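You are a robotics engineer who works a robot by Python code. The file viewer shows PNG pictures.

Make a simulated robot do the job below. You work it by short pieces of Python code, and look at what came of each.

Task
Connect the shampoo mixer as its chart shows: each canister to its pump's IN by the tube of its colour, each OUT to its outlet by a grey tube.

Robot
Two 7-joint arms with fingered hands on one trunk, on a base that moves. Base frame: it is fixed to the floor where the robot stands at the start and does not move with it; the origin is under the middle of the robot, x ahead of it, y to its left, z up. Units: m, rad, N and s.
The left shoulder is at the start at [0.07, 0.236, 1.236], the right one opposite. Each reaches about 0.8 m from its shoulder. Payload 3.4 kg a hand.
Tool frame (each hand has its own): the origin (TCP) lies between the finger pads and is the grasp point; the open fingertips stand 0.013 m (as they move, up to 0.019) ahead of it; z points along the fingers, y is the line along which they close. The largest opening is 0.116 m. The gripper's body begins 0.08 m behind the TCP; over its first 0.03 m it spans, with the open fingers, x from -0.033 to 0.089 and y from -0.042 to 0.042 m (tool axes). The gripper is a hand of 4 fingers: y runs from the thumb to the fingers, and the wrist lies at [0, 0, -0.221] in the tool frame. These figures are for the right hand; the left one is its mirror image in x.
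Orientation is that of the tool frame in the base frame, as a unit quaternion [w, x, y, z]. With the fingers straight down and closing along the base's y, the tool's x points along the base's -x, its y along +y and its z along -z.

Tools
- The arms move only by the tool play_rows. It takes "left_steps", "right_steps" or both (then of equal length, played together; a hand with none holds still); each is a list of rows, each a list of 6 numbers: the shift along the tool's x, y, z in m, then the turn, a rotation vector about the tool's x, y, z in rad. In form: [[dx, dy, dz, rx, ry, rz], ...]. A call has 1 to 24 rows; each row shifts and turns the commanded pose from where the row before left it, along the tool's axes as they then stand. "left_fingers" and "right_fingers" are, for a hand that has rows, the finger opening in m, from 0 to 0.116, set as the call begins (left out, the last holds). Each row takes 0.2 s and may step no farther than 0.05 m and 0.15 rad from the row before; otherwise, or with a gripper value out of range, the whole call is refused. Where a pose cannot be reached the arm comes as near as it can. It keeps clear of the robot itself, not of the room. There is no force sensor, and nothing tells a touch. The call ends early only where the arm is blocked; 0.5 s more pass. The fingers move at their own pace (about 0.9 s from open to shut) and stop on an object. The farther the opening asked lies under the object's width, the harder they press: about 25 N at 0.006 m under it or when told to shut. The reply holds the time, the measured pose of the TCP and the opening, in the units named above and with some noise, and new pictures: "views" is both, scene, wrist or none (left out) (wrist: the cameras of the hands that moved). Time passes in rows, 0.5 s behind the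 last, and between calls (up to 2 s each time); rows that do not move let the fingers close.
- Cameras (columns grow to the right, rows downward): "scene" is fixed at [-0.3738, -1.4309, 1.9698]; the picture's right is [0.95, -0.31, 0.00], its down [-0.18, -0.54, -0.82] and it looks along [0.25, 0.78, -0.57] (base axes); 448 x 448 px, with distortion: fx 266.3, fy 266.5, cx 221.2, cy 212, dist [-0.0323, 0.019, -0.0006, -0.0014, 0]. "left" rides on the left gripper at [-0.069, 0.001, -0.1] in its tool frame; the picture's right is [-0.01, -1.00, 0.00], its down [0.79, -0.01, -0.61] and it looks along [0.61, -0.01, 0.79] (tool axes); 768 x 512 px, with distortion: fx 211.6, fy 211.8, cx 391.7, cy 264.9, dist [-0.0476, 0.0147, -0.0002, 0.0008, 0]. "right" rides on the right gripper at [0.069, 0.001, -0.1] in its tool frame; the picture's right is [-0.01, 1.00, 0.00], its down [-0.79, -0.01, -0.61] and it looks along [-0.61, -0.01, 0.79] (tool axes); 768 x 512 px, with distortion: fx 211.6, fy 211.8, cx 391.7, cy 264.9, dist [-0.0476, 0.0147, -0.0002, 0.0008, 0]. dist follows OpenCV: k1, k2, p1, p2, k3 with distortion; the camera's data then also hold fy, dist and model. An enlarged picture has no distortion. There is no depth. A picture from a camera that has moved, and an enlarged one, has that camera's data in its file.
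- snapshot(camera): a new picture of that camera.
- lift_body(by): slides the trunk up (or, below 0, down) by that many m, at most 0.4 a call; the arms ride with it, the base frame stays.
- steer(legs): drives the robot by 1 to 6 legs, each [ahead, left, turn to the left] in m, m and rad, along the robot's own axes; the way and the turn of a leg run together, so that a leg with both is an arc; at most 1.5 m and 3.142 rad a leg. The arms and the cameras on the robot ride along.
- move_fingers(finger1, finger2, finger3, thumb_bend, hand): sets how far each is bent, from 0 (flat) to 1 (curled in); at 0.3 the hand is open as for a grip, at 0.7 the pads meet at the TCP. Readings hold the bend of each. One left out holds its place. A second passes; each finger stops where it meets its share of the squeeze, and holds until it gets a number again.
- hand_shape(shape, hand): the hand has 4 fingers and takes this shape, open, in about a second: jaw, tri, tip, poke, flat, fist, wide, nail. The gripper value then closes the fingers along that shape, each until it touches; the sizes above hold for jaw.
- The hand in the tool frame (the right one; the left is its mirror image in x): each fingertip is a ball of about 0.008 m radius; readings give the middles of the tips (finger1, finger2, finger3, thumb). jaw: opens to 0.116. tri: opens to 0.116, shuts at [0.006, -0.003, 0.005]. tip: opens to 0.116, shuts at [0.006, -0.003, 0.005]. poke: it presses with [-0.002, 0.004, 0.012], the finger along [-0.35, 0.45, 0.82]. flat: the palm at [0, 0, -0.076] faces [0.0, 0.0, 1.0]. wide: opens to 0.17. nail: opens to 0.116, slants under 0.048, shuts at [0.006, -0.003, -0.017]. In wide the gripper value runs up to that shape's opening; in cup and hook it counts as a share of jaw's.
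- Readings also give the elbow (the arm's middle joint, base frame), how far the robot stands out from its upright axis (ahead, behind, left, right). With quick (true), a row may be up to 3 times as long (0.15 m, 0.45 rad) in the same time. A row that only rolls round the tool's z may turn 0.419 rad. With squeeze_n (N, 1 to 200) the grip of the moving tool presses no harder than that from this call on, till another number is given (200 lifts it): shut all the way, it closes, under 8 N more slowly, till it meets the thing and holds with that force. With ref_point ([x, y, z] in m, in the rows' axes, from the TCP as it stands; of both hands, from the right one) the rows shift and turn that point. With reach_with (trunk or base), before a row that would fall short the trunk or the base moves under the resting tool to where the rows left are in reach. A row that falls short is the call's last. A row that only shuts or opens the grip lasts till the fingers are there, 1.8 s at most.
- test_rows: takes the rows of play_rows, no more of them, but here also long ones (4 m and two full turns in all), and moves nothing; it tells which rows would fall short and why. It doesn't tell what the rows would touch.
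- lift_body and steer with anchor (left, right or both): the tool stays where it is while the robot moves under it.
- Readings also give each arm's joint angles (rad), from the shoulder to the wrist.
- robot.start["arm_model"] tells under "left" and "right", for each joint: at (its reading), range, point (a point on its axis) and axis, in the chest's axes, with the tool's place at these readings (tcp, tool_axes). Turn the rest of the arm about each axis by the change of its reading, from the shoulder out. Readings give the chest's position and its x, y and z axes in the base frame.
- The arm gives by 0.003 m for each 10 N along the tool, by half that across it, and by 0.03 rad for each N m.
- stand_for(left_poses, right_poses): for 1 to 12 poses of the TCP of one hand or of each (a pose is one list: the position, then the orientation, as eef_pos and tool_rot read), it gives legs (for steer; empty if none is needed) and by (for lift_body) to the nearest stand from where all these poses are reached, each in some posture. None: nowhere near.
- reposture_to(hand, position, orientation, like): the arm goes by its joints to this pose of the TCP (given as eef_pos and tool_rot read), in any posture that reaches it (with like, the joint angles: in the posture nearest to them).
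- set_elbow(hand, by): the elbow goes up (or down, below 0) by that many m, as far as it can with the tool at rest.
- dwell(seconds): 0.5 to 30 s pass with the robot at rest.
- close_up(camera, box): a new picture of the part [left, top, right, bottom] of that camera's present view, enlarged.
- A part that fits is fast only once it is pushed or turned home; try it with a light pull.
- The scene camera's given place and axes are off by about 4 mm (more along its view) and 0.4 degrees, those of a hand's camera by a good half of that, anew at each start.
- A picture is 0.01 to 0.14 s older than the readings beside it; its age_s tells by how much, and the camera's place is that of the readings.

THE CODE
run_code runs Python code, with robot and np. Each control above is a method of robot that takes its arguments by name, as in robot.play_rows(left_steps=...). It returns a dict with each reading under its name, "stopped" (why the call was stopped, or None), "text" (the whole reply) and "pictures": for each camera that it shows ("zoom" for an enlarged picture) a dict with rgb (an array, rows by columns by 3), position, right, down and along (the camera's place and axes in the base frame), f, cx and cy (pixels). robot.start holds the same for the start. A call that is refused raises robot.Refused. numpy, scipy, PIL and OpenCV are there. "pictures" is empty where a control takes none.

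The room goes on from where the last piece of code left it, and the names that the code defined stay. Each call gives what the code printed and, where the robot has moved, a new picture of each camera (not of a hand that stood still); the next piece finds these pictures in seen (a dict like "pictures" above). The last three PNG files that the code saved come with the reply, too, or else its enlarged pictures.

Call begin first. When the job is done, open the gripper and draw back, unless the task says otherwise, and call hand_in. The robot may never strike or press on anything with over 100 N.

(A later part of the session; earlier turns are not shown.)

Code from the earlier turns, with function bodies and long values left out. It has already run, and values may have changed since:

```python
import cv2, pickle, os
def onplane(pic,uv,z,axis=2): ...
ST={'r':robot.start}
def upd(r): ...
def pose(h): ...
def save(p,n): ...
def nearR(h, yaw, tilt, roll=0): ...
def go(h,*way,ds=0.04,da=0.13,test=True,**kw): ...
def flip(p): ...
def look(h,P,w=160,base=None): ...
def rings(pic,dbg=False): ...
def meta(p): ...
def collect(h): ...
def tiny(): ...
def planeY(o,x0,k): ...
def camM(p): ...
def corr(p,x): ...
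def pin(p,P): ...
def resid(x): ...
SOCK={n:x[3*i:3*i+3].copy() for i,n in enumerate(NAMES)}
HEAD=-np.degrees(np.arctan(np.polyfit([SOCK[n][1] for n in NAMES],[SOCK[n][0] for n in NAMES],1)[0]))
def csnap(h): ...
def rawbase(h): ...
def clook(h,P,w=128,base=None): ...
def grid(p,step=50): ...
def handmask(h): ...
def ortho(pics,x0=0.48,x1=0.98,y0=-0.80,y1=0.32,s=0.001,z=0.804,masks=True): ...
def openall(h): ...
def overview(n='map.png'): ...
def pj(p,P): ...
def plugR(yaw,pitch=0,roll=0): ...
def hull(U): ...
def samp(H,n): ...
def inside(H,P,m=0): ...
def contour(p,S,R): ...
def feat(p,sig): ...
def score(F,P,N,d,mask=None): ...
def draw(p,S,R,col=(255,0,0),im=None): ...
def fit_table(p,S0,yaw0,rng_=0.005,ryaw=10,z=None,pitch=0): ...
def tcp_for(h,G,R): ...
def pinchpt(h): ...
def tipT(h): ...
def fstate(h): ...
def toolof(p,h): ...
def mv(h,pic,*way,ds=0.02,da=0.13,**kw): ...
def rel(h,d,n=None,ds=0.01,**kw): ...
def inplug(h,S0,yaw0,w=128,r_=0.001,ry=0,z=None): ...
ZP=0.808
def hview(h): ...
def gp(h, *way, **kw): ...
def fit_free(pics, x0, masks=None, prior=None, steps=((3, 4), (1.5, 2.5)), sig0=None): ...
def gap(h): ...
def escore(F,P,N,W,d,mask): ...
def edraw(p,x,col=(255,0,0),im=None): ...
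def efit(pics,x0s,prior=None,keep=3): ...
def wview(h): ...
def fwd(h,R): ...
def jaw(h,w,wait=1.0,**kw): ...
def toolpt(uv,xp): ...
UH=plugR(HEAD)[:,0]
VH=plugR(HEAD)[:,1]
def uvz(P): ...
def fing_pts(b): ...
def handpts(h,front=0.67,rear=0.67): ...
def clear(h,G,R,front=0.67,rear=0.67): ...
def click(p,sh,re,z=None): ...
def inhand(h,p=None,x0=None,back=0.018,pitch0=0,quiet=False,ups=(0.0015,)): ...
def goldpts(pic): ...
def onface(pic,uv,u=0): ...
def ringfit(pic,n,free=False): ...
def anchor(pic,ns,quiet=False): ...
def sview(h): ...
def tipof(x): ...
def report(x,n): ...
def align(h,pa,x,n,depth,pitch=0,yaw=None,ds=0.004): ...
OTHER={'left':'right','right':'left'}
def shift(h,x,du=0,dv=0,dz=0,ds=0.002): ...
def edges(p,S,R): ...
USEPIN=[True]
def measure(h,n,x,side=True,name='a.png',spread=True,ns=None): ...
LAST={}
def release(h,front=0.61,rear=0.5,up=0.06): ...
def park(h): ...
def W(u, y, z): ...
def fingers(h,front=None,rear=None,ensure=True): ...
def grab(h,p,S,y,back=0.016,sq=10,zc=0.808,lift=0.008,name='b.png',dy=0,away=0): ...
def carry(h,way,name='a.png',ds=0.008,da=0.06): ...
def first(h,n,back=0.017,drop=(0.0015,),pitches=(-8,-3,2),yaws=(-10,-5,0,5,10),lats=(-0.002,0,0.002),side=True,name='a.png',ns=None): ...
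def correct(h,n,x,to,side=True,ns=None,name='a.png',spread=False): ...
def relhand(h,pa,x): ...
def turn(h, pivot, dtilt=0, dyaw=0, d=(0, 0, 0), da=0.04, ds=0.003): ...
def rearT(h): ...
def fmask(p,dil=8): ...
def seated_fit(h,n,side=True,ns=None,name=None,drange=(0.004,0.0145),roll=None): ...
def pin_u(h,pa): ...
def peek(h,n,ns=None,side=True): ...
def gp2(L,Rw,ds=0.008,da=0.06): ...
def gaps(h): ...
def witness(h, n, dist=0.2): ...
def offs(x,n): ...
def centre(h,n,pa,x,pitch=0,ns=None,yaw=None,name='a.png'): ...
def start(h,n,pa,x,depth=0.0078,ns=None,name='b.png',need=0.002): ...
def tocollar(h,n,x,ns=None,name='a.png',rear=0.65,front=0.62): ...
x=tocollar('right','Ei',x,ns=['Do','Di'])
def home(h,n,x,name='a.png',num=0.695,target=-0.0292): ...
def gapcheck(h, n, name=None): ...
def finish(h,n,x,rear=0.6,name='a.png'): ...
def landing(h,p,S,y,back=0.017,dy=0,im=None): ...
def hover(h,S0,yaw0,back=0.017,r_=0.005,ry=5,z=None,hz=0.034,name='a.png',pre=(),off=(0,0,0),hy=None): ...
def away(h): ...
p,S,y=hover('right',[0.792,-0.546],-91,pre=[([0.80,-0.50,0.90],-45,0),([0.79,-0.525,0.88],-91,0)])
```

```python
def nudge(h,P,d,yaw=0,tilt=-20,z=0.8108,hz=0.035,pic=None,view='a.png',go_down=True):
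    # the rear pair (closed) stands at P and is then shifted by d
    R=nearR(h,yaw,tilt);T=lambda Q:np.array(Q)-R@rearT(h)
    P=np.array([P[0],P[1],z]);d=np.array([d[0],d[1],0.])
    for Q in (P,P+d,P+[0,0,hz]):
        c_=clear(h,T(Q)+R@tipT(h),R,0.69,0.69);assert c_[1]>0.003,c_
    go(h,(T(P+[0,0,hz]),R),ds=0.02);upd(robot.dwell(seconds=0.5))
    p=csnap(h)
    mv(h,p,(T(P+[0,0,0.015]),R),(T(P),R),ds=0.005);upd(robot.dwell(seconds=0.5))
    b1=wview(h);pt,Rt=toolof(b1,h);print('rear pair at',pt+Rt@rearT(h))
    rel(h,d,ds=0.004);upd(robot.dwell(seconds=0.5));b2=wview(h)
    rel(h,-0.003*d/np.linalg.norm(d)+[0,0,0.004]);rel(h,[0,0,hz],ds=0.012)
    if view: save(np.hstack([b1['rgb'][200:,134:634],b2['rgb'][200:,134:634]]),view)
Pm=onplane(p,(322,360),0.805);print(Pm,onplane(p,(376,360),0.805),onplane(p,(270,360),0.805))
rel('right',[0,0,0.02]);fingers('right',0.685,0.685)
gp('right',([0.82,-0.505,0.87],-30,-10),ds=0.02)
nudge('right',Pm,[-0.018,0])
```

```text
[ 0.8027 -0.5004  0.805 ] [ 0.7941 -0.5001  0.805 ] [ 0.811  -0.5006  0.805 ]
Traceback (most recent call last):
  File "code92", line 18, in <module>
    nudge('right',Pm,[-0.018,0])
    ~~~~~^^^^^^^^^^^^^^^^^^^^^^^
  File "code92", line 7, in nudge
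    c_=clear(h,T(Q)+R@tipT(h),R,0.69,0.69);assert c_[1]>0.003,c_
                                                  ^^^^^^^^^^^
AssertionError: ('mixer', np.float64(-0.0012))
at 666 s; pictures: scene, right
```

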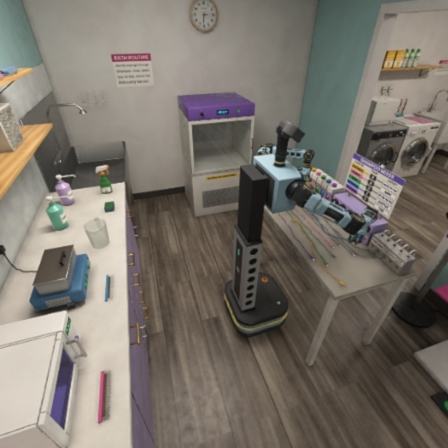

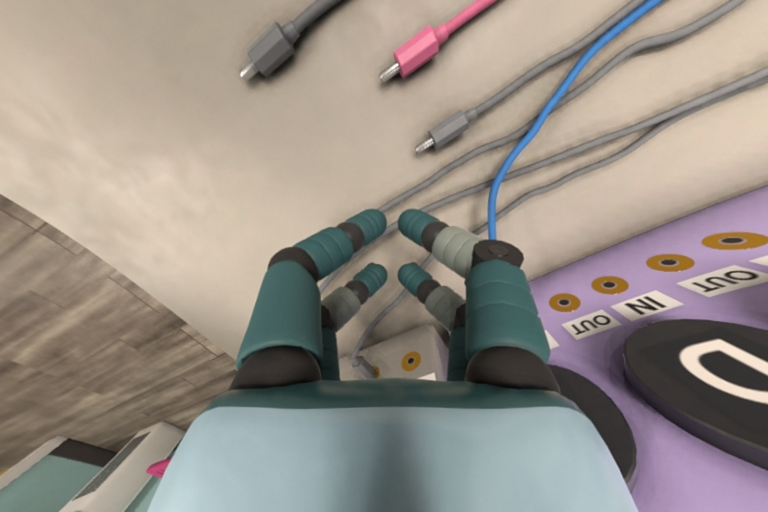

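```python
nudge('right',Pm,[-0.018,0],tilt=-10)
gp('right',([0.79,-0.51,0.87],-45,0),ds=0.02);fingers('right',0.615,0.64)
p,S,y=hover('right',[0.777,-0.546],-93,name='b.png',r_=0.008,ry=10)
```

```text
rear pair at [ 0.8014 -0.4995  0.8167]
plug [ 0.7791 -0.5433  0.808 ] -93.7 score 0.41 shift [0.0021 0.0027 0.    ]
at 682 s; pictures: scene, right, a.png, b.png
```

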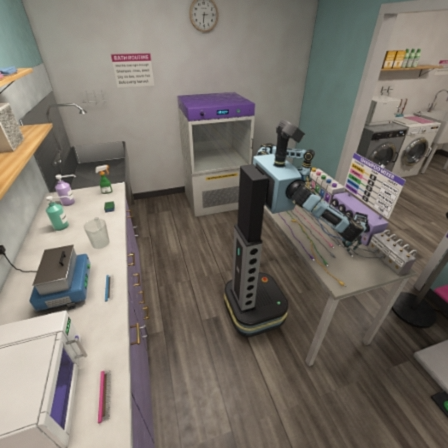

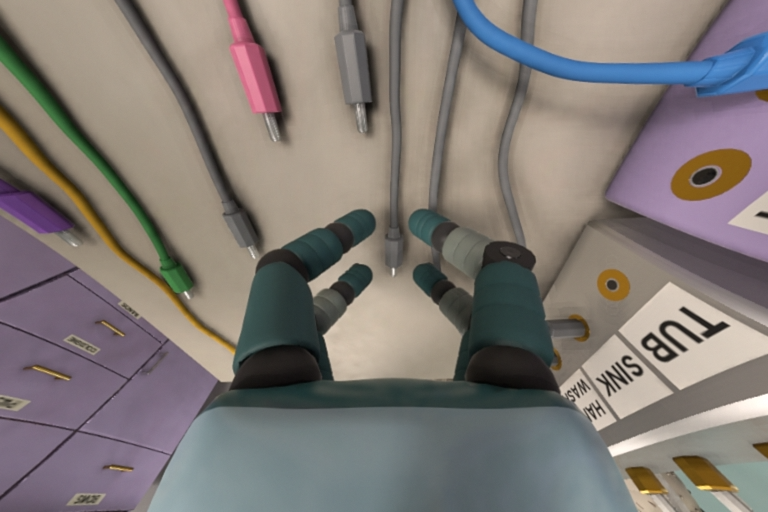

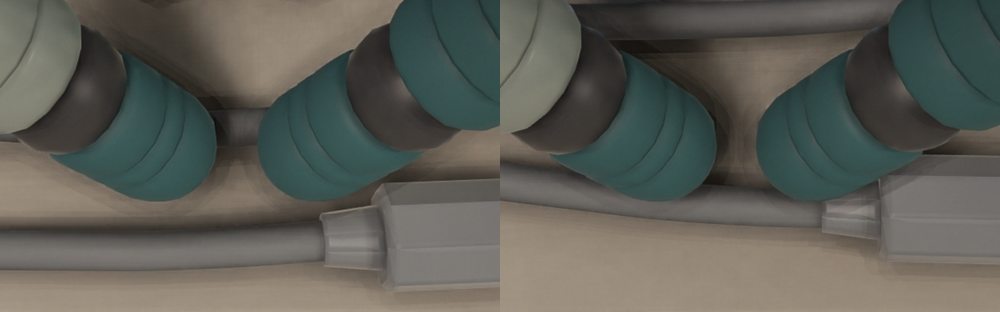

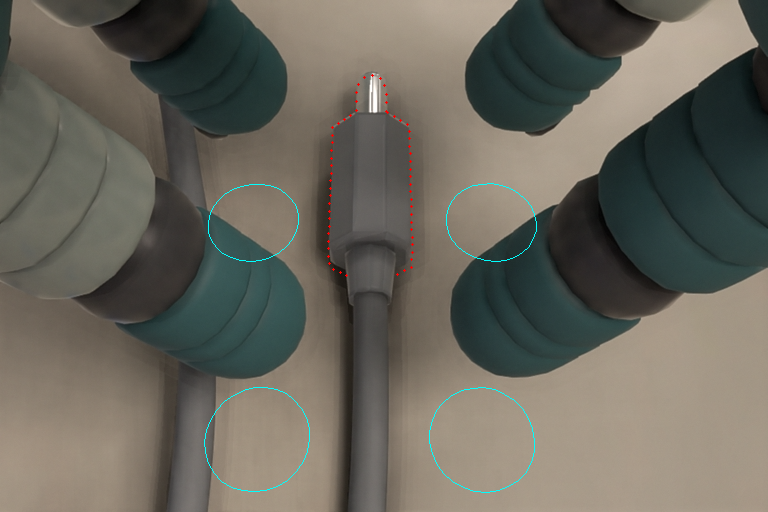

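```python
grab('right',p,S,y,back=0.018,name=None)
if gap('right')>0.023:
    ok=carry('right',[([0.78,-0.60,0.828],-90,0),([0.795,-0.665,0.838],-65,0),([0.83,-0.69,0.845],-32,0),([0.866,-0.687,0.847],HEAD,2)])
```

```text
right bend [0.69, 0.67, 0.68, 0.7] tips [[0.0189, 0.0091, 0.0044], [-0.0188, 0.0124, 0.0036], [-0.0193, -0.0118, 0.0035], [0.0196, -0.0075, 0.006]]
right bend [0.69, 0.68, 0.69, 0.7] tips [[0.0188, 0.0096, 0.0068], [-0.019, 0.0116, 0.0039], [-0.0188, -0.0101, 0.0045], [0.019, -0.0058, 0.0061]]
tcp z 0.8141 0.8154 gap 0.0217
at 689 s; pictures: scene, right, 1247_zoom.png, 1251_zoom.png, 1254_zoom.png
```

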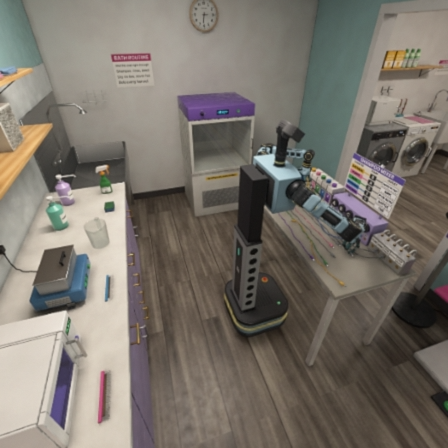

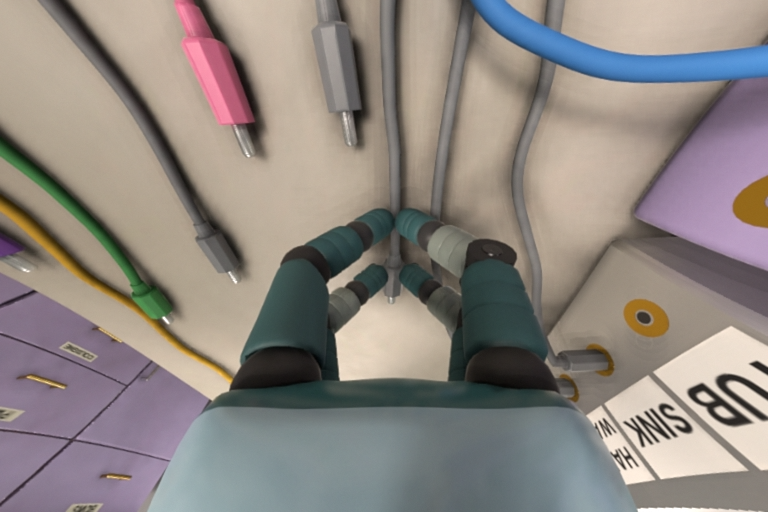

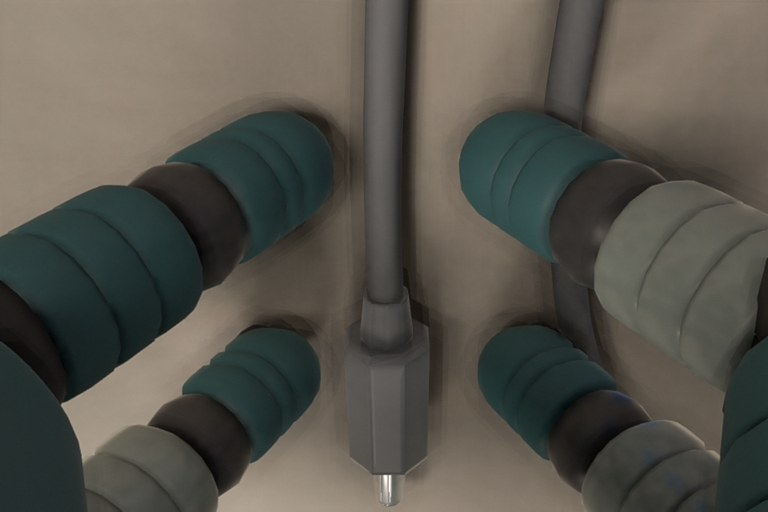

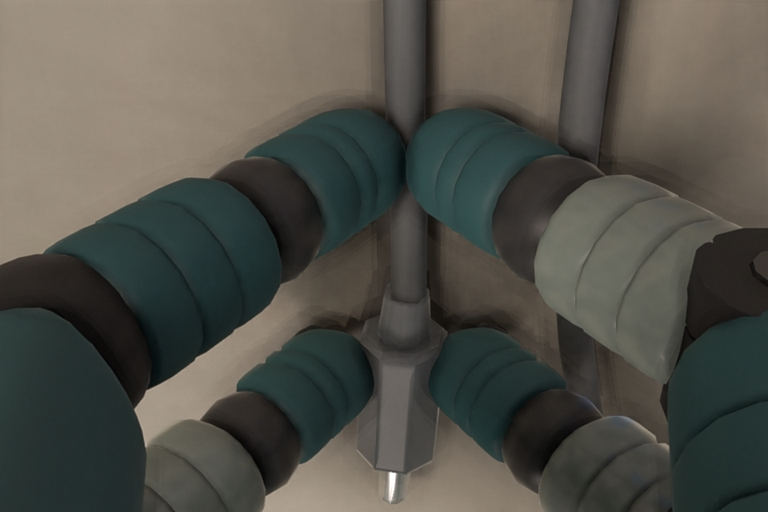

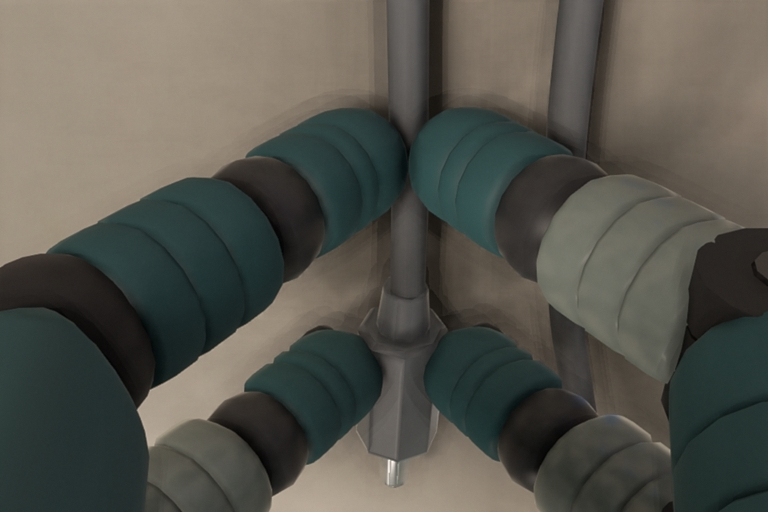

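```python
def grab(h,p,S,y,back=0.017,sq=10,zc=0.808,lift=0.008,name='b.png',dy=0,away=0,tilt=0,rear=True):
    R=nearR(h,y+dy,tilt);ax=plugR(y)[:,0];G=S-back*ax;G[2]=zc
    pt,Rt=toolof(p,h);z0=(pt+Rt@tipT(h))[2]
    mv(h,p,(tcp_for(h,[G[0],G[1],min(z0,zc+0.019)],R),R),(tcp_for(h,G,R),R),ds=0.005,squeeze_n=sq);upd(robot.dwell(seconds=0.5))
    b1=wview(h);z1=toolof(b1,h)[0][2]
    fingers(h,0.70,None,ensure=False);b2=wview(h);z2=toolof(b2,h)[0][2];fstate(h)
    if rear: jaw(h,0.0,squeeze_n=sq)
    b3=wview(h);z3=toolof(b3,h)[0][2]
    rel(h,np.array([0,0,lift])-away*UH,ds=0.004);upd(robot.dwell(seconds=0.5));b4=wview(h);fstate(h);print('tcp z',round(z1,4),round(z2,4),round(z3,4),'gaps',gaps(h))
    if name: save(np.hstack([b['rgb'][:,244:524] for b in (b1,b2,b3,b4)]),name)
rel('right',[0,0,-0.005]);fingers('right',0.615,0.64);rel('right',[0,0,0.02],ds=0.007)
p,S,y=hover('right',S,y,r_=0.004,name=None,hz=0.026)
grab('right',p,S,y,back=0.018,name='a.png')
```

```text
plug [ 0.7821 -0.5445  0.808 ] -93.7 score 0.40 shift [ 0.003  -0.0012  0.    ]
right bend [0.65, 0.65, 0.66, 0.64] tips [[0.0189, 0.0155, 0.0028], [-0.0192, 0.0139, 0.0056], [-0.0188, -0.0133, 0.0063], [0.0193, -0.0167, 0.0038]]
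right bend [0.68, 0.66, 0.68, 0.7] tips [[0.0188, 0.0117, 0.004], [-0.0188, 0.014, 0.0059], [-0.0188, -0.0101, 0.005], [0.0192, -0.0029, 0.0038]]
tcp z 0.8157 0.8158 0.8144 gaps (np.float64(0.0241), np.float64(0.0146))
at 703 s; pictures: scene, right, a.png
```

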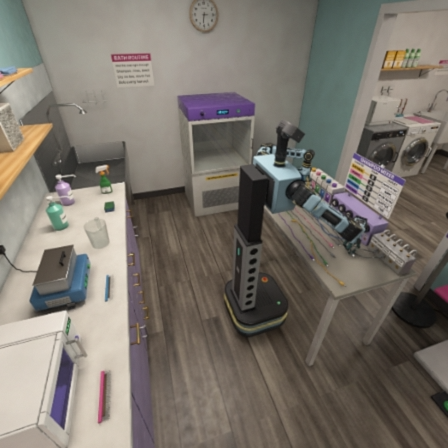

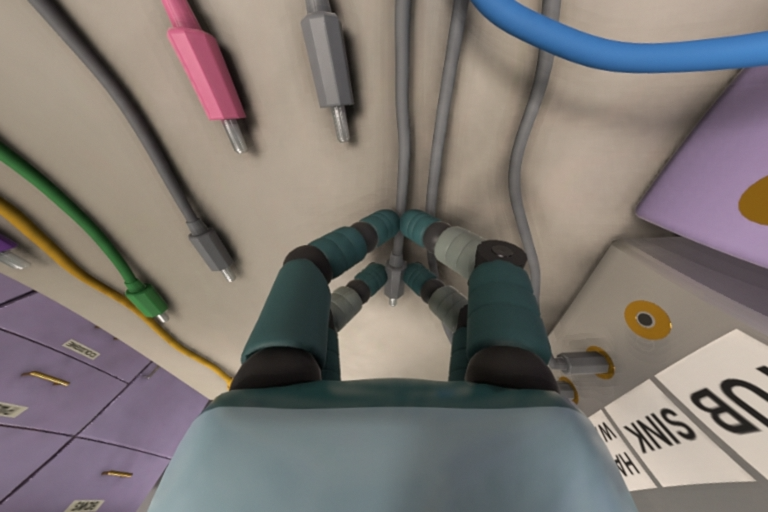

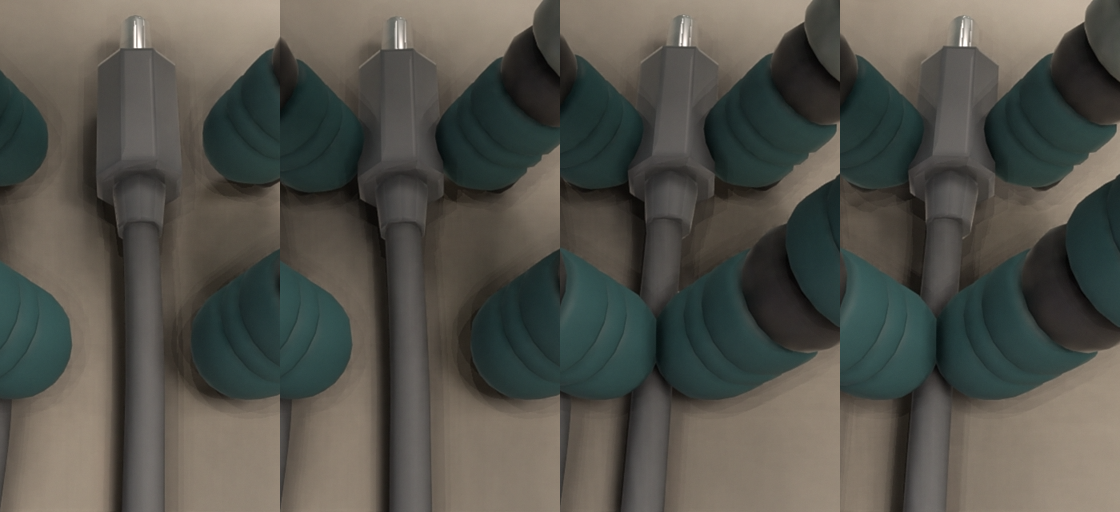

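```python
ok=carry('right',[([0.78,-0.60,0.826],-90,0),([0.795,-0.665,0.835],-65,0),([0.83,-0.69,0.843],-32,0),([0.866,-0.687,0.847],HEAD,2)])
if ok:
    witness('left','bottle');x,pa=first('right','bottle',ns=['tub'],name='b.png')
```

```text
gaps 0.0241 0.0146 | gaps 0.0241 0.0146 | go err (array([ 0.0015, -0.0011, -0.0025]), array([ 0.0632,  0.2203, -0.1583]))
gaps 0.0241 0.0146 | gaps 0.0256 0.0146 | 
Traceback (most recent call last):
  File "code96", line 4, in <module>
    witness('left','bottle');x,pa=first('right','bottle',ns=['tub'],name='b.png')
    ~~~~~~~^^^^^^^^^^^^^^^^^
  File "code84", line 15, in witness
    go(h,(P+[-0.03,0.04*s,0.05],nearR(h,-60*s,20)),(P,R))
    ~~^^^^^^^^^^^^^^^^^^^^^^^^^^^^^^^^^^^^^^^^^^^^^^^^^^^
  File "code11", line 7, in go
    raise RuntimeError(t)
RuntimeError: left hand would fall short: row 15 (row 15: the arm is stretched; short by 0.023 m and 0.087 rad; the last pose is in reach with the trunk moved by -0.1 m; with reach_with the robot looks for a place from which the rows are in reach)
left fingertips at the last pose, as now bent (base frame): [[0.695, -0.489, 0.896], [0.704, -0.522, 0.913], [0.884, -0.473, 0.915], [0.873, -0.441, 0.897]]
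at 714 s; pictures: scene, right, left, a.png
```

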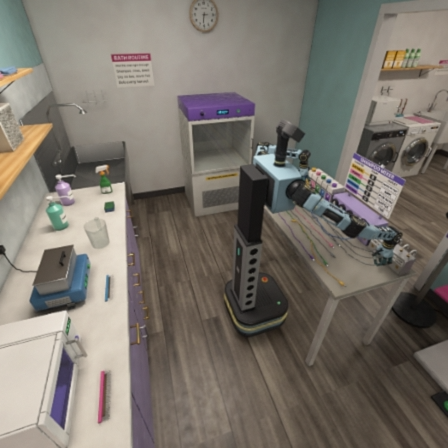

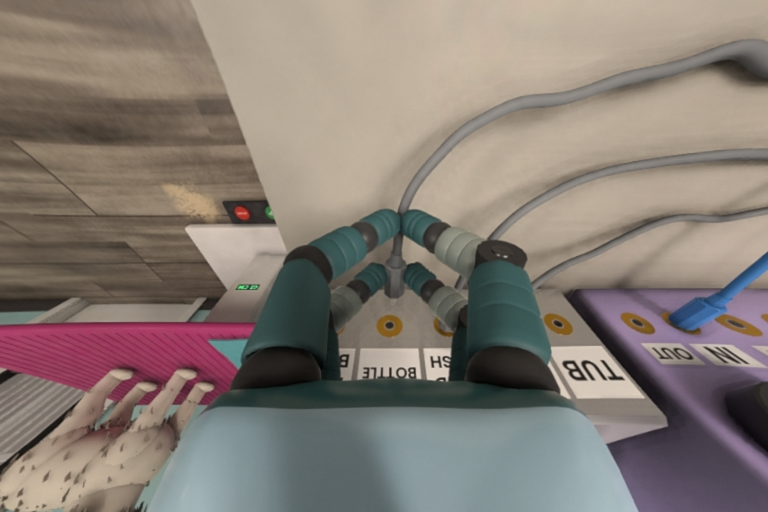

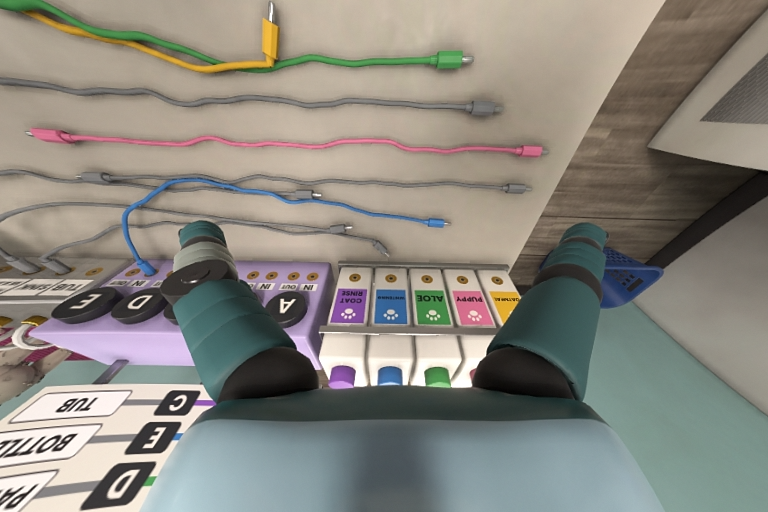

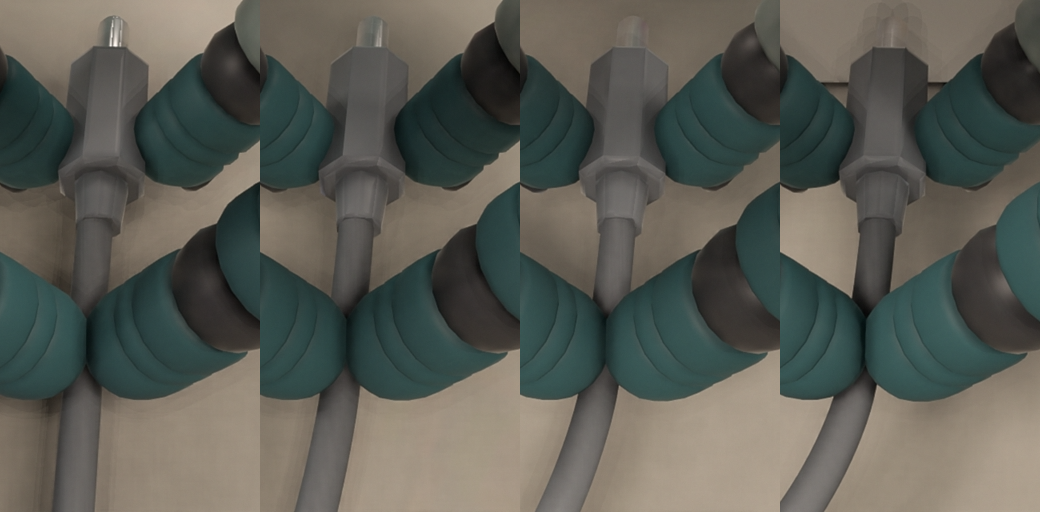

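```python
witness('left','bottle',0.245);x,pa=first('right','bottle',ns=['tub'],name='b.png')
x,pa=centre('right','bottle',pa,x,pitch=1.5,ns=['tub'])
```

```text
go err (array([0.0032, 0.0004, 0.0005]), array([ 0.2304, -0.2344, -0.038 ]))
tip depth -26.7 left 2.3 up -0.3 mm; yaw err -2.2 pitch 0.3 roll -1
rel. hand: yaw -2.6 pitch -1.8 | pinch back 17.2 side -3.0 above axis 1.2 mm, score 0.356
clear ('outlet', np.float64(0.0255))
tip depth -6.4 left 1.6 up 0.9 mm; yaw err 0.1 pitch 0.4 roll -1
tip depth -2.6 left 0.3 up 0.5 mm; yaw err 0.1 pitch 0.9 roll 0
(np.float64(0.0256), np.float64(0.0146))
at 725 s; pictures: scene, right, left, b.png, a.png
```

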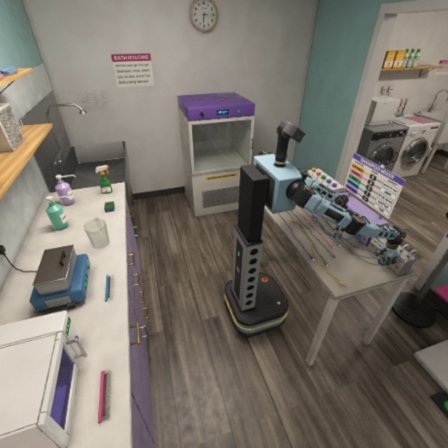

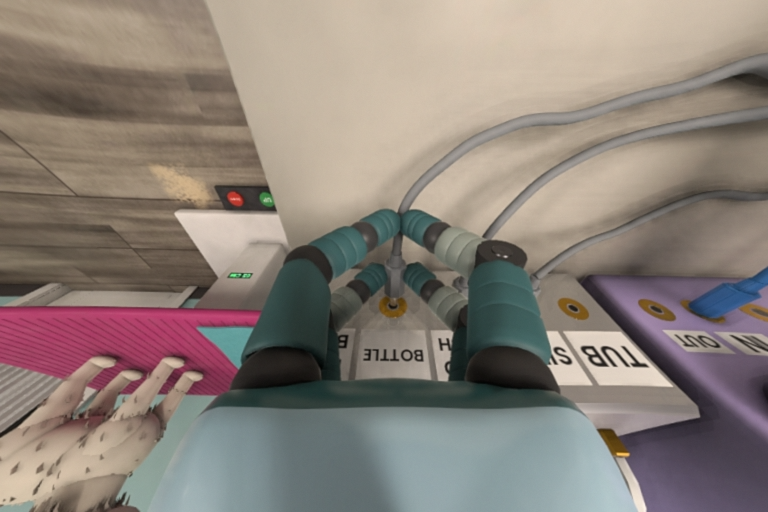

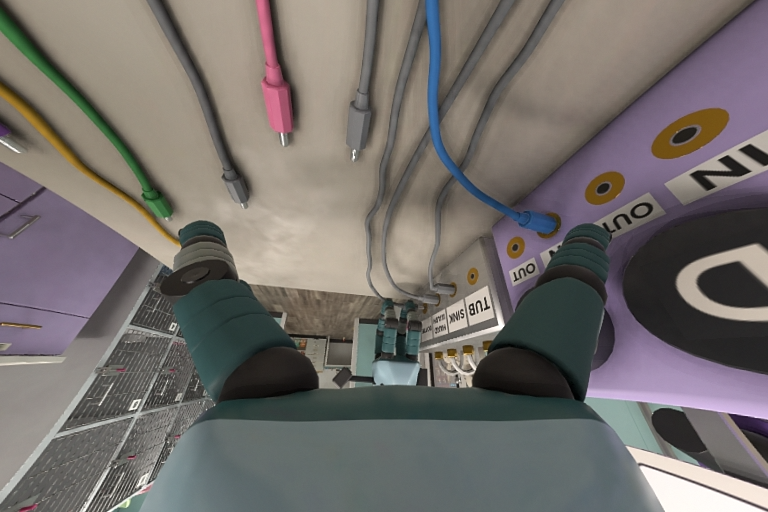

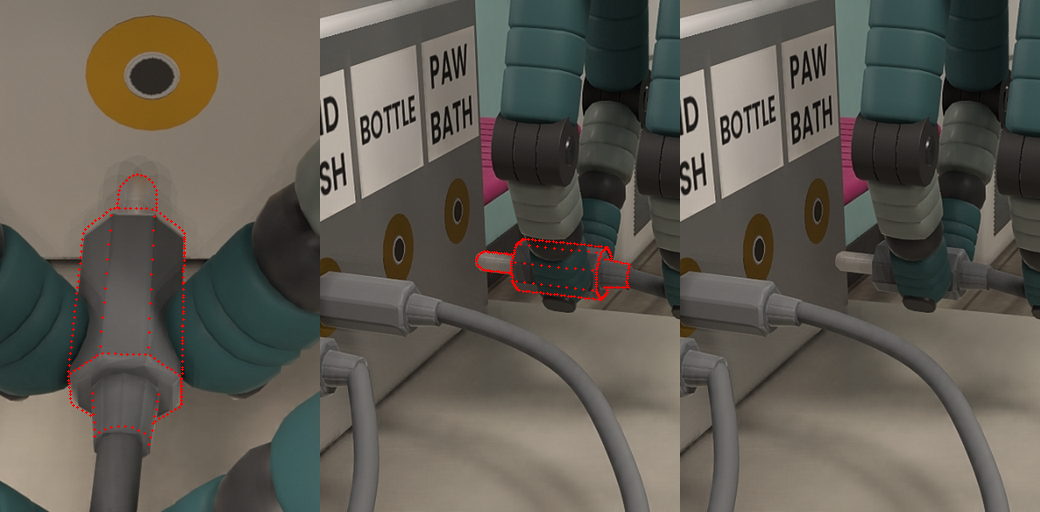

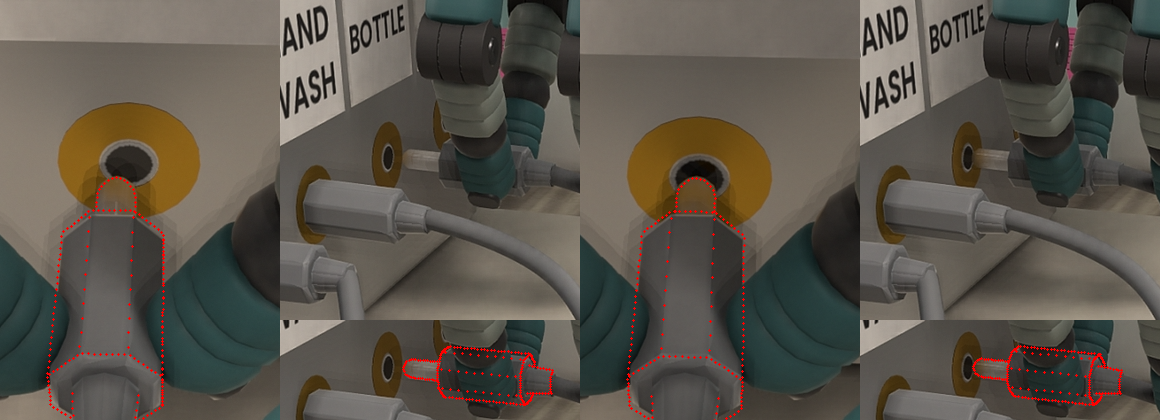

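```python
x,pa=start('right','bottle',pa,x,ns=['tub'],name=None);ims=[LAST['im']]
if offs(x,'bottle')[0]>0.005:
    for du in (0.005,0.004):
        shift('right',x,du);ims.append(peek('right','bottle'))
save(np.hstack(ims),'a.png')
```

```text
extra tilt 0.0 ('outlet', np.float64(0.0107))
tip depth 11.2 left -0.1 up -4.0 mm; yaw err -1.6 pitch -9.4 roll 10
pinch back 20.0 side -4.2 above axis -2.2; hand tilt 3.4 yaw 1.3 ('outlet', np.float64(0.0114))
(np.float64(0.0232), np.float64(0.0146))
pinch u -21.1 left -3.6 up 0.2 gap 23.2
pinch u -16.8 left -3.5 up 0.5 gap 23.2
at 734 s; pictures: scene, right, a.png
```

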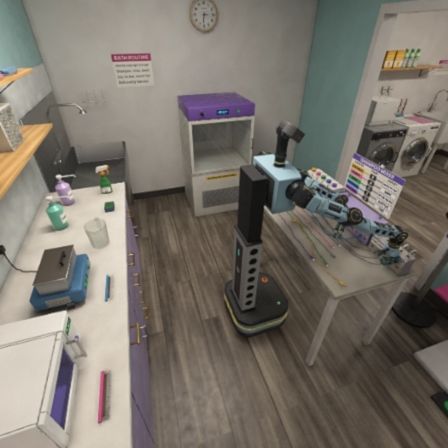

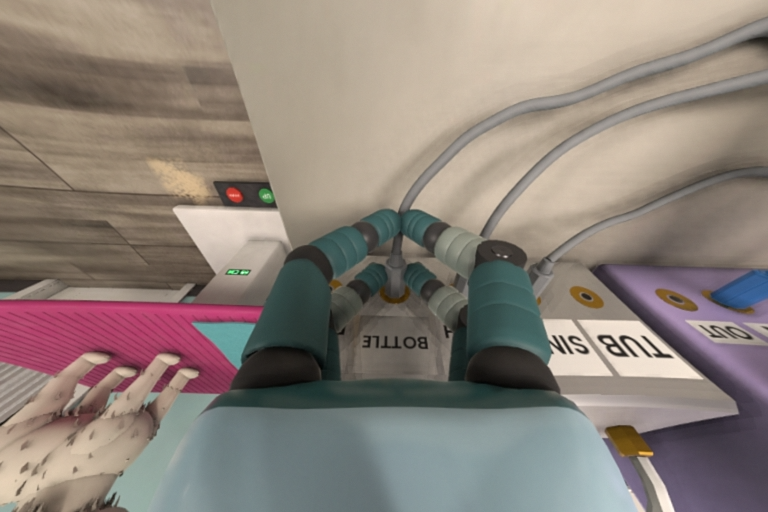

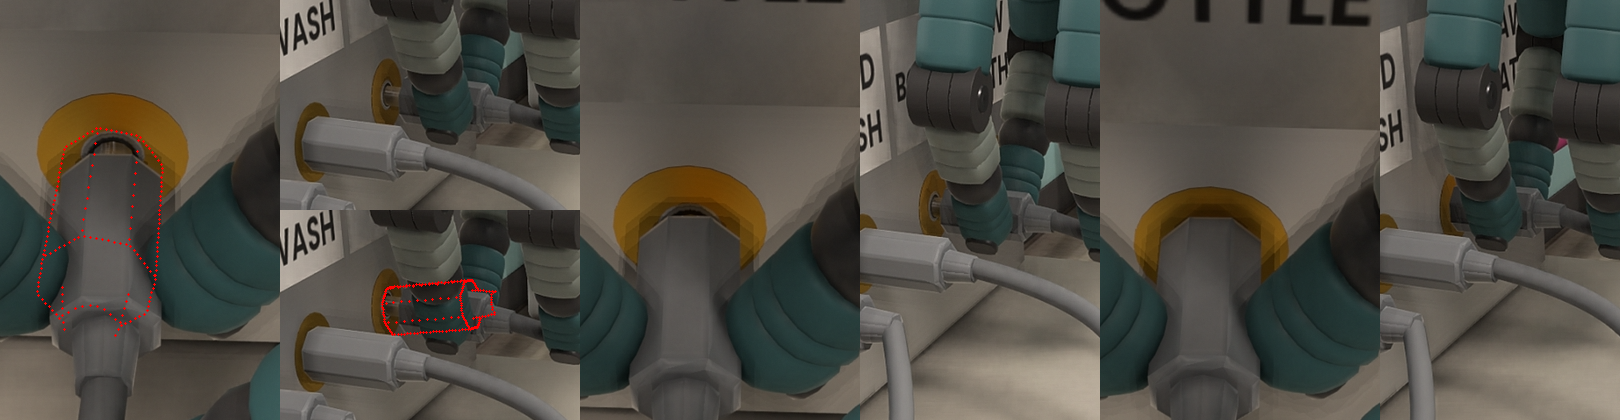

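```python
def finish_direct(h,n,x,over=0.003,name='a.png',front=0.62,rear=0.6):
    shift(h,x,0.0015);i1=peek(h,n);shift(h,x,-0.0015-over-0.0015);i2=peek(h,n);shift(h,x,0.0015)
    fingers(h,front,rear,ensure=False)
    rel(h,-0.006*UH+[0,0,0.014],ds=0.004);rel(h,-0.03*UH+[0,0,0.05],ds=0.012);upd(robot.dwell(seconds=0.5))
    gapcheck(OTHER[h],n,name)
finish_direct('right','bottle',x)
away('left');go('right',([0.76,-0.52,0.98],nearR('right',0,-5)));fingers('right',0,0);ps=overview()
```

```text
pinch u -16.8 left -3.5 up 0.4 gap 23.2
pinch u -19.5 left -2.4 up 2.3 gap 25.2
bottle shoulder gap 1.0 mm (score 0.39) (-4, 0, 2)
at 759 s; pictures: scene, right, left, a.png, map.png
```

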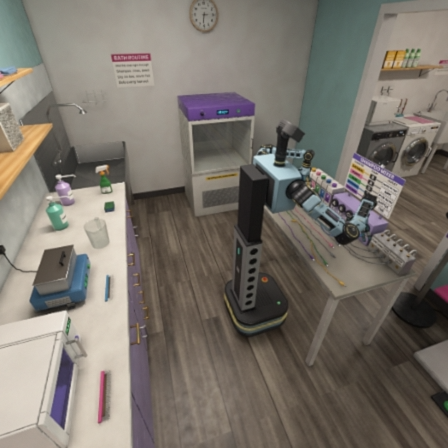

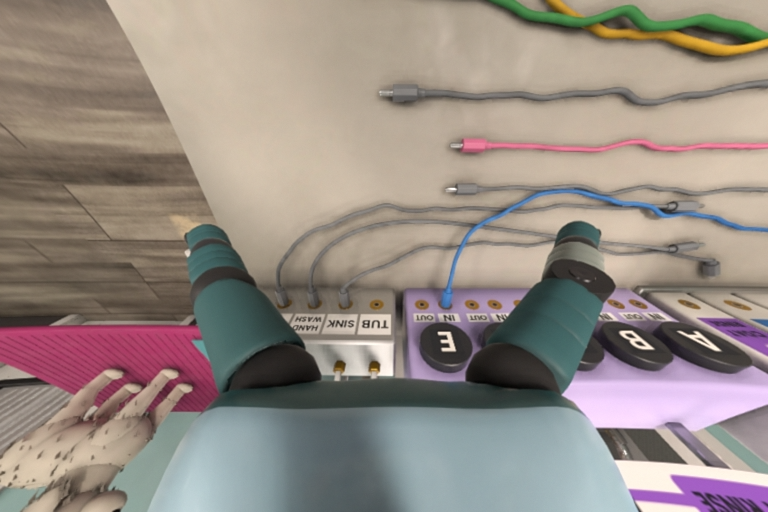

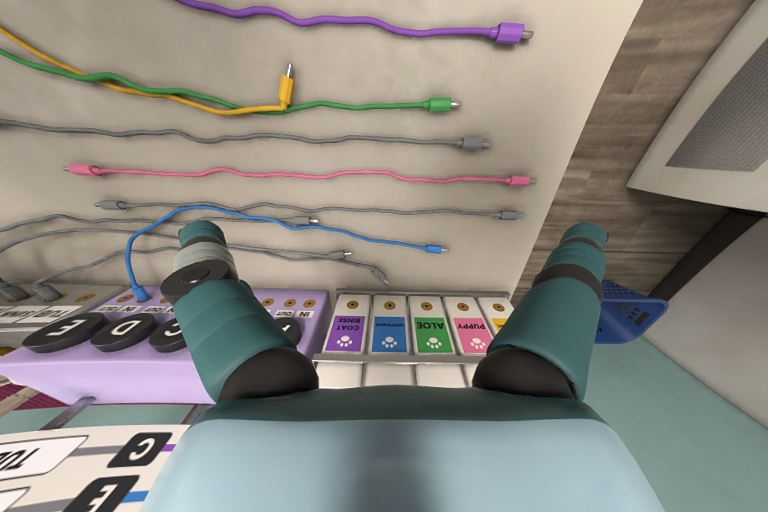

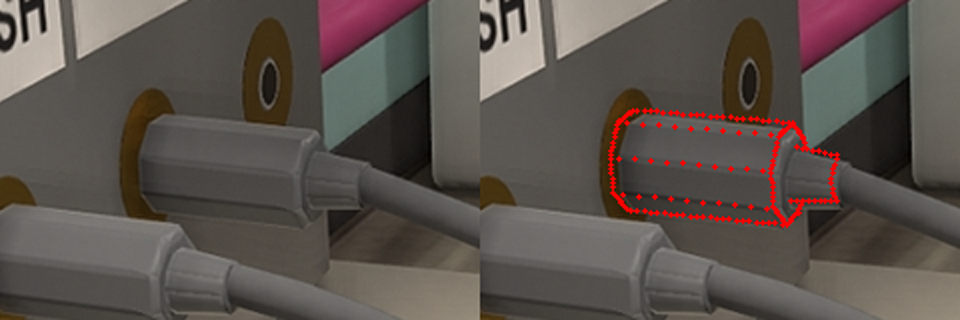

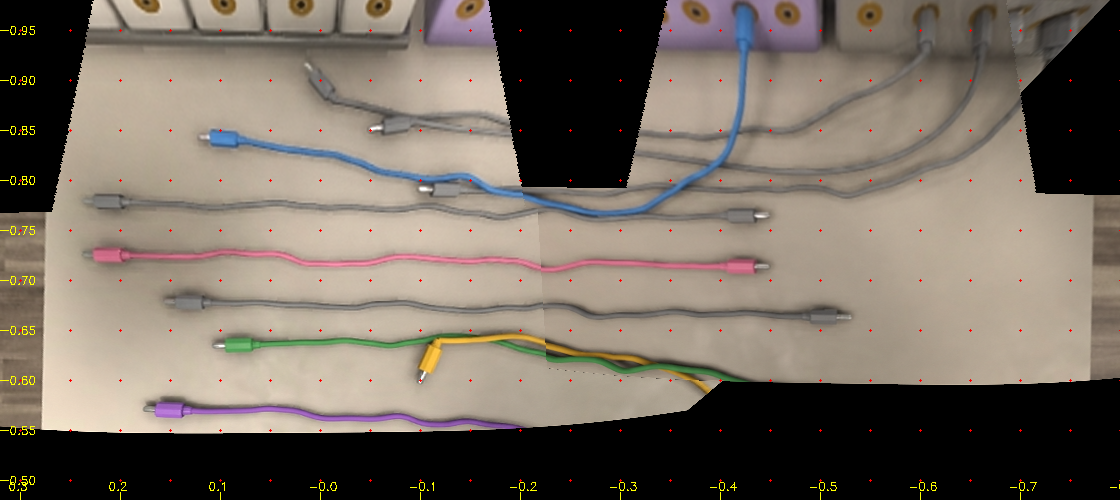

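```python
def rectface(p,n,s=0.0001):
    # picture warped onto the level plane through the plug's top; rows = distance from the face
    us=np.arange(0.008,-0.042,-s);vs=np.arange(0.013,-0.013,-s)
    U,V=np.meshgrid(us,vs,indexing='ij');P=SOCK[n]+U[...,None]*UH+V[...,None]*VH+np.array([0,0,0.0071])
    uv=pj(p,P.reshape(-1,3)).reshape(U.shape+(2,)).astype(np.float32);im=cv2.remap(p['rgb'],uv[...,0],uv[...,1],cv2.INTER_CUBIC)
    im=np.clip(im.astype(np.float32)*1.5,0,255).astype(np.uint8)
    for u in (0,-0.026):
        r_=int(round((0.008-u)/s));im[r_,:60]=(255,0,0);im[r_,-60:]=(255,0,0)
    cv2.putText(im,n,(3,495),0,0.6,(255,255,0),1);return im
def topcheck(h,ns,name='a.png'):
    ims=[]
    for n in ns:
        G=SOCK[n]-0.045*UH+[0,0,0.04];gp(h,(G,HEAD,0),ds=0.03);upd(robot.dwell(seconds=0.5))
        p=anchor(clook(h,SOCK[n]-0.015*UH,128),[n]);ims.append(rectface(p,n))
    if name: save(np.hstack(ims),name)
    return ims
fingers('right',0.45,0.45)
_=topcheck('right',['Ei','sink','hand','bottle'])
```

```text
anchor [-1.  -0.9 -0.9] 1
anchor [-0.5  0.4 -0.5] 1
anchor [-1.2  0.5 -1.1] 1
anchor [-0.  -0.8 -0. ] 1
at 774 s; pictures: scene, right, a.png
```

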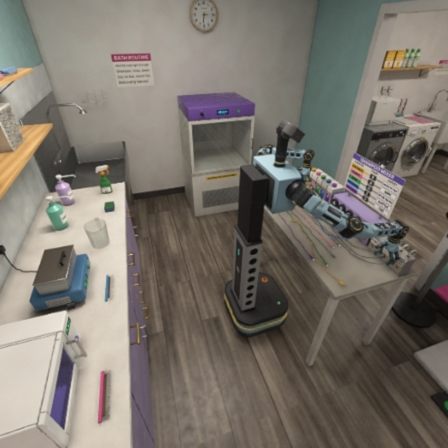

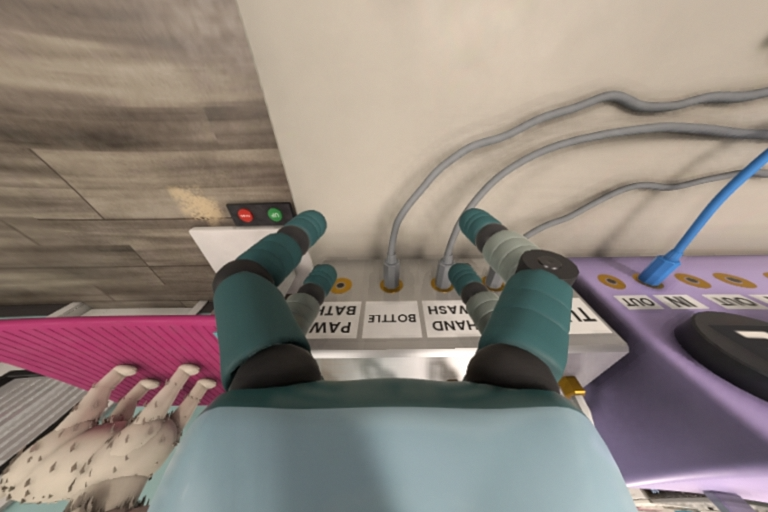

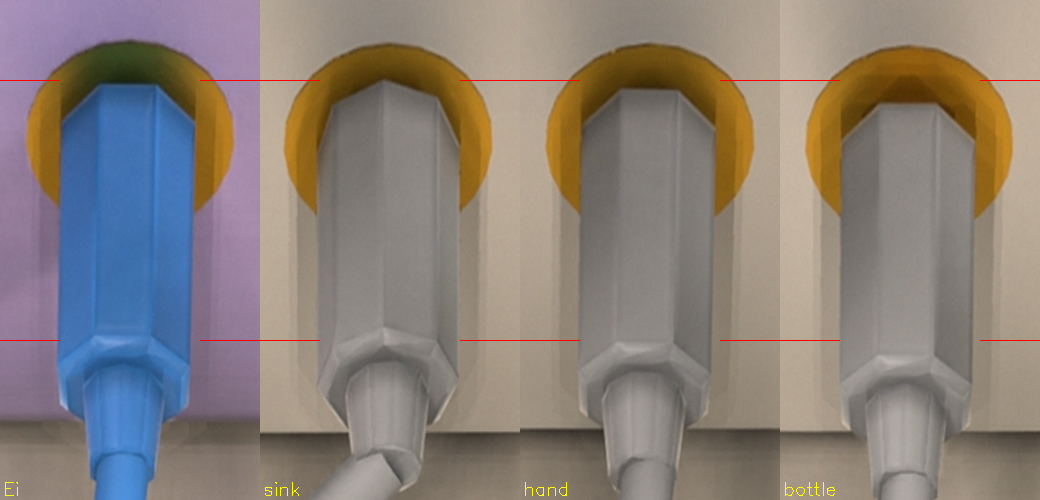

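```python
def reseat(h,n,tilt=5,target=-0.0285,rear=0.64):
    fingers(h,0.625,rear)
    G=SOCK[n]-0.037*UH
    gp(h,(G+[0,0,0.03],HEAD,tilt),ds=0.02);upd(robot.dwell(seconds=0.5))
    pa=anchor(clook(h,SOCK[n]-0.015*UH,128),[n],True);R=nearR(h,HEAD,tilt)
    mv(h,pa,(tcp_for(h,G+[0,0,0.015],R),R),(tcp_for(h,G+[0,0,-0.0005],R),R),ds=0.005,squeeze_n=10);upd(robot.dwell(seconds=0.5))
    x=np.zeros(6);i0=peek(h,n,side=False)
    pa=anchor(sview(h),[n],True);g=pin_u(h,pa)-uvz(SOCK[n])[0]
    if np.hypot(g[1],g[2]+0.0005)>0.0012: shift(h,x,0,-0.8*g[1],-0.8*(g[2]+0.0005))
    fingers(h,0.695,None,ensure=False)
    for k in range(7):
        pa=anchor(sview(h),[n],True);g=pin_u(h,pa)-uvz(SOCK[n])[0]
        if g[0]>target or gap(h)>0.0225: break
        shift(h,x,min(0.004,target-g[0]+0.0012),-0.4*g[1],0.4*(-0.0005-g[2]))
    i1=peek(h,n,side=False);shift(h,x,-0.007);i2=peek(h,n,side=False)
    fingers(h,0.62,None,ensure=False);rel(h,-0.003*UH+[0,0,0.014],ds=0.004);rel(h,-0.008*UH+[0,0,0.025],ds=0.012)
    return np.hstack([i0,i1,i2])
im=reseat('right','bottle');save(im,'b.png')
_=topcheck('right',['bottle'])
```

```text
pinch u -37.4 left -0.0 up 0.5 gap 39.4
pinch u -21.8 left -0.3 up -0.9 gap 26.6
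pinch u -29.1 left 0.6 up -0.1 gap 25.6
anchor [-0.6  0.2 -0.5] 1
at 798 s; pictures: scene, right, b.png, a.png
```

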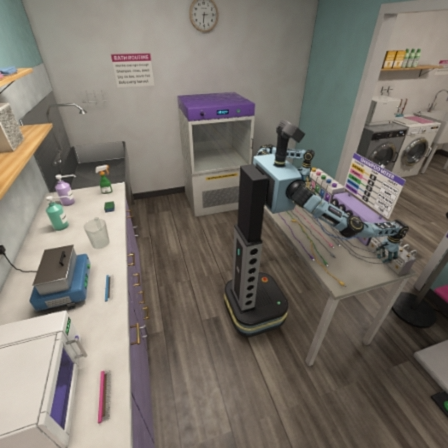

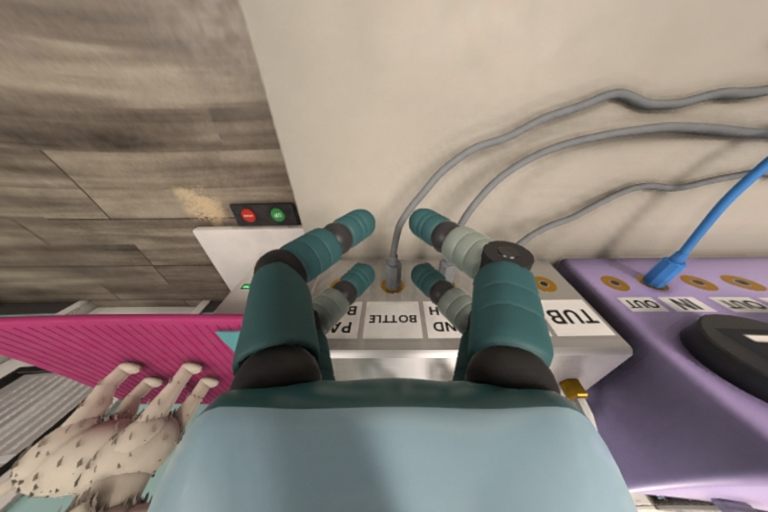

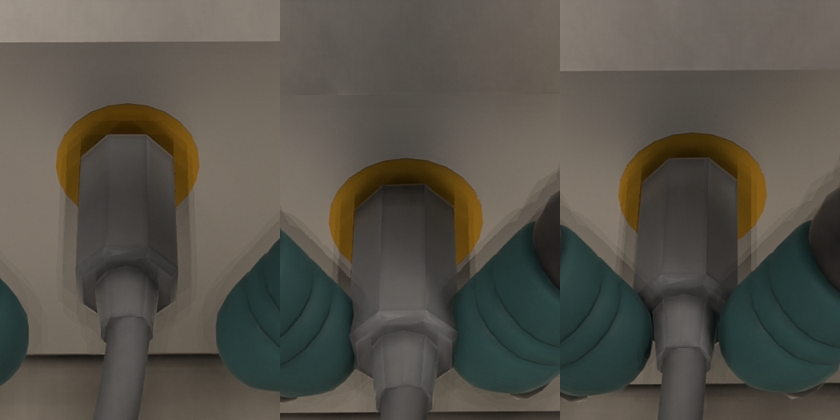

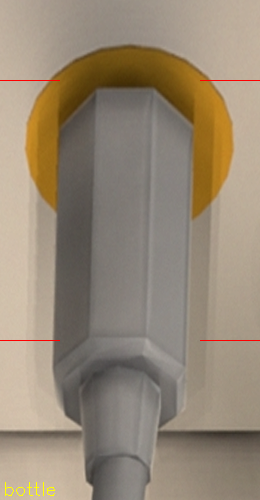

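```python
im=reseat('right','hand');i2=topcheck('right',['hand'],None)[0];save(np.hstack([im,i2[:420]]),'b.png')
fingers('right',0.615,0.645)
p,S,y=hover('right',[0.765,-0.433],-91,pre=[([0.80,-0.55,0.91],-30,0),([0.765,-0.42,0.89],-91,0)])
```

```text
pinch u -37.2 left -1.3 up -1.1 gap 38.8
pinch u -28.2 left -0.5 up -0.8 gap 21.9
pinch u -32.4 left -0.2 up -0.7 gap 20.6
anchor [-0.7 -0.2 -0.6] 1
plug [ 0.7668 -0.4373  0.808 ] -89.6 score 0.43 shift [ 0.0018 -0.0043  0.    ]
at 829 s; pictures: scene, right, b.png, a.png
```

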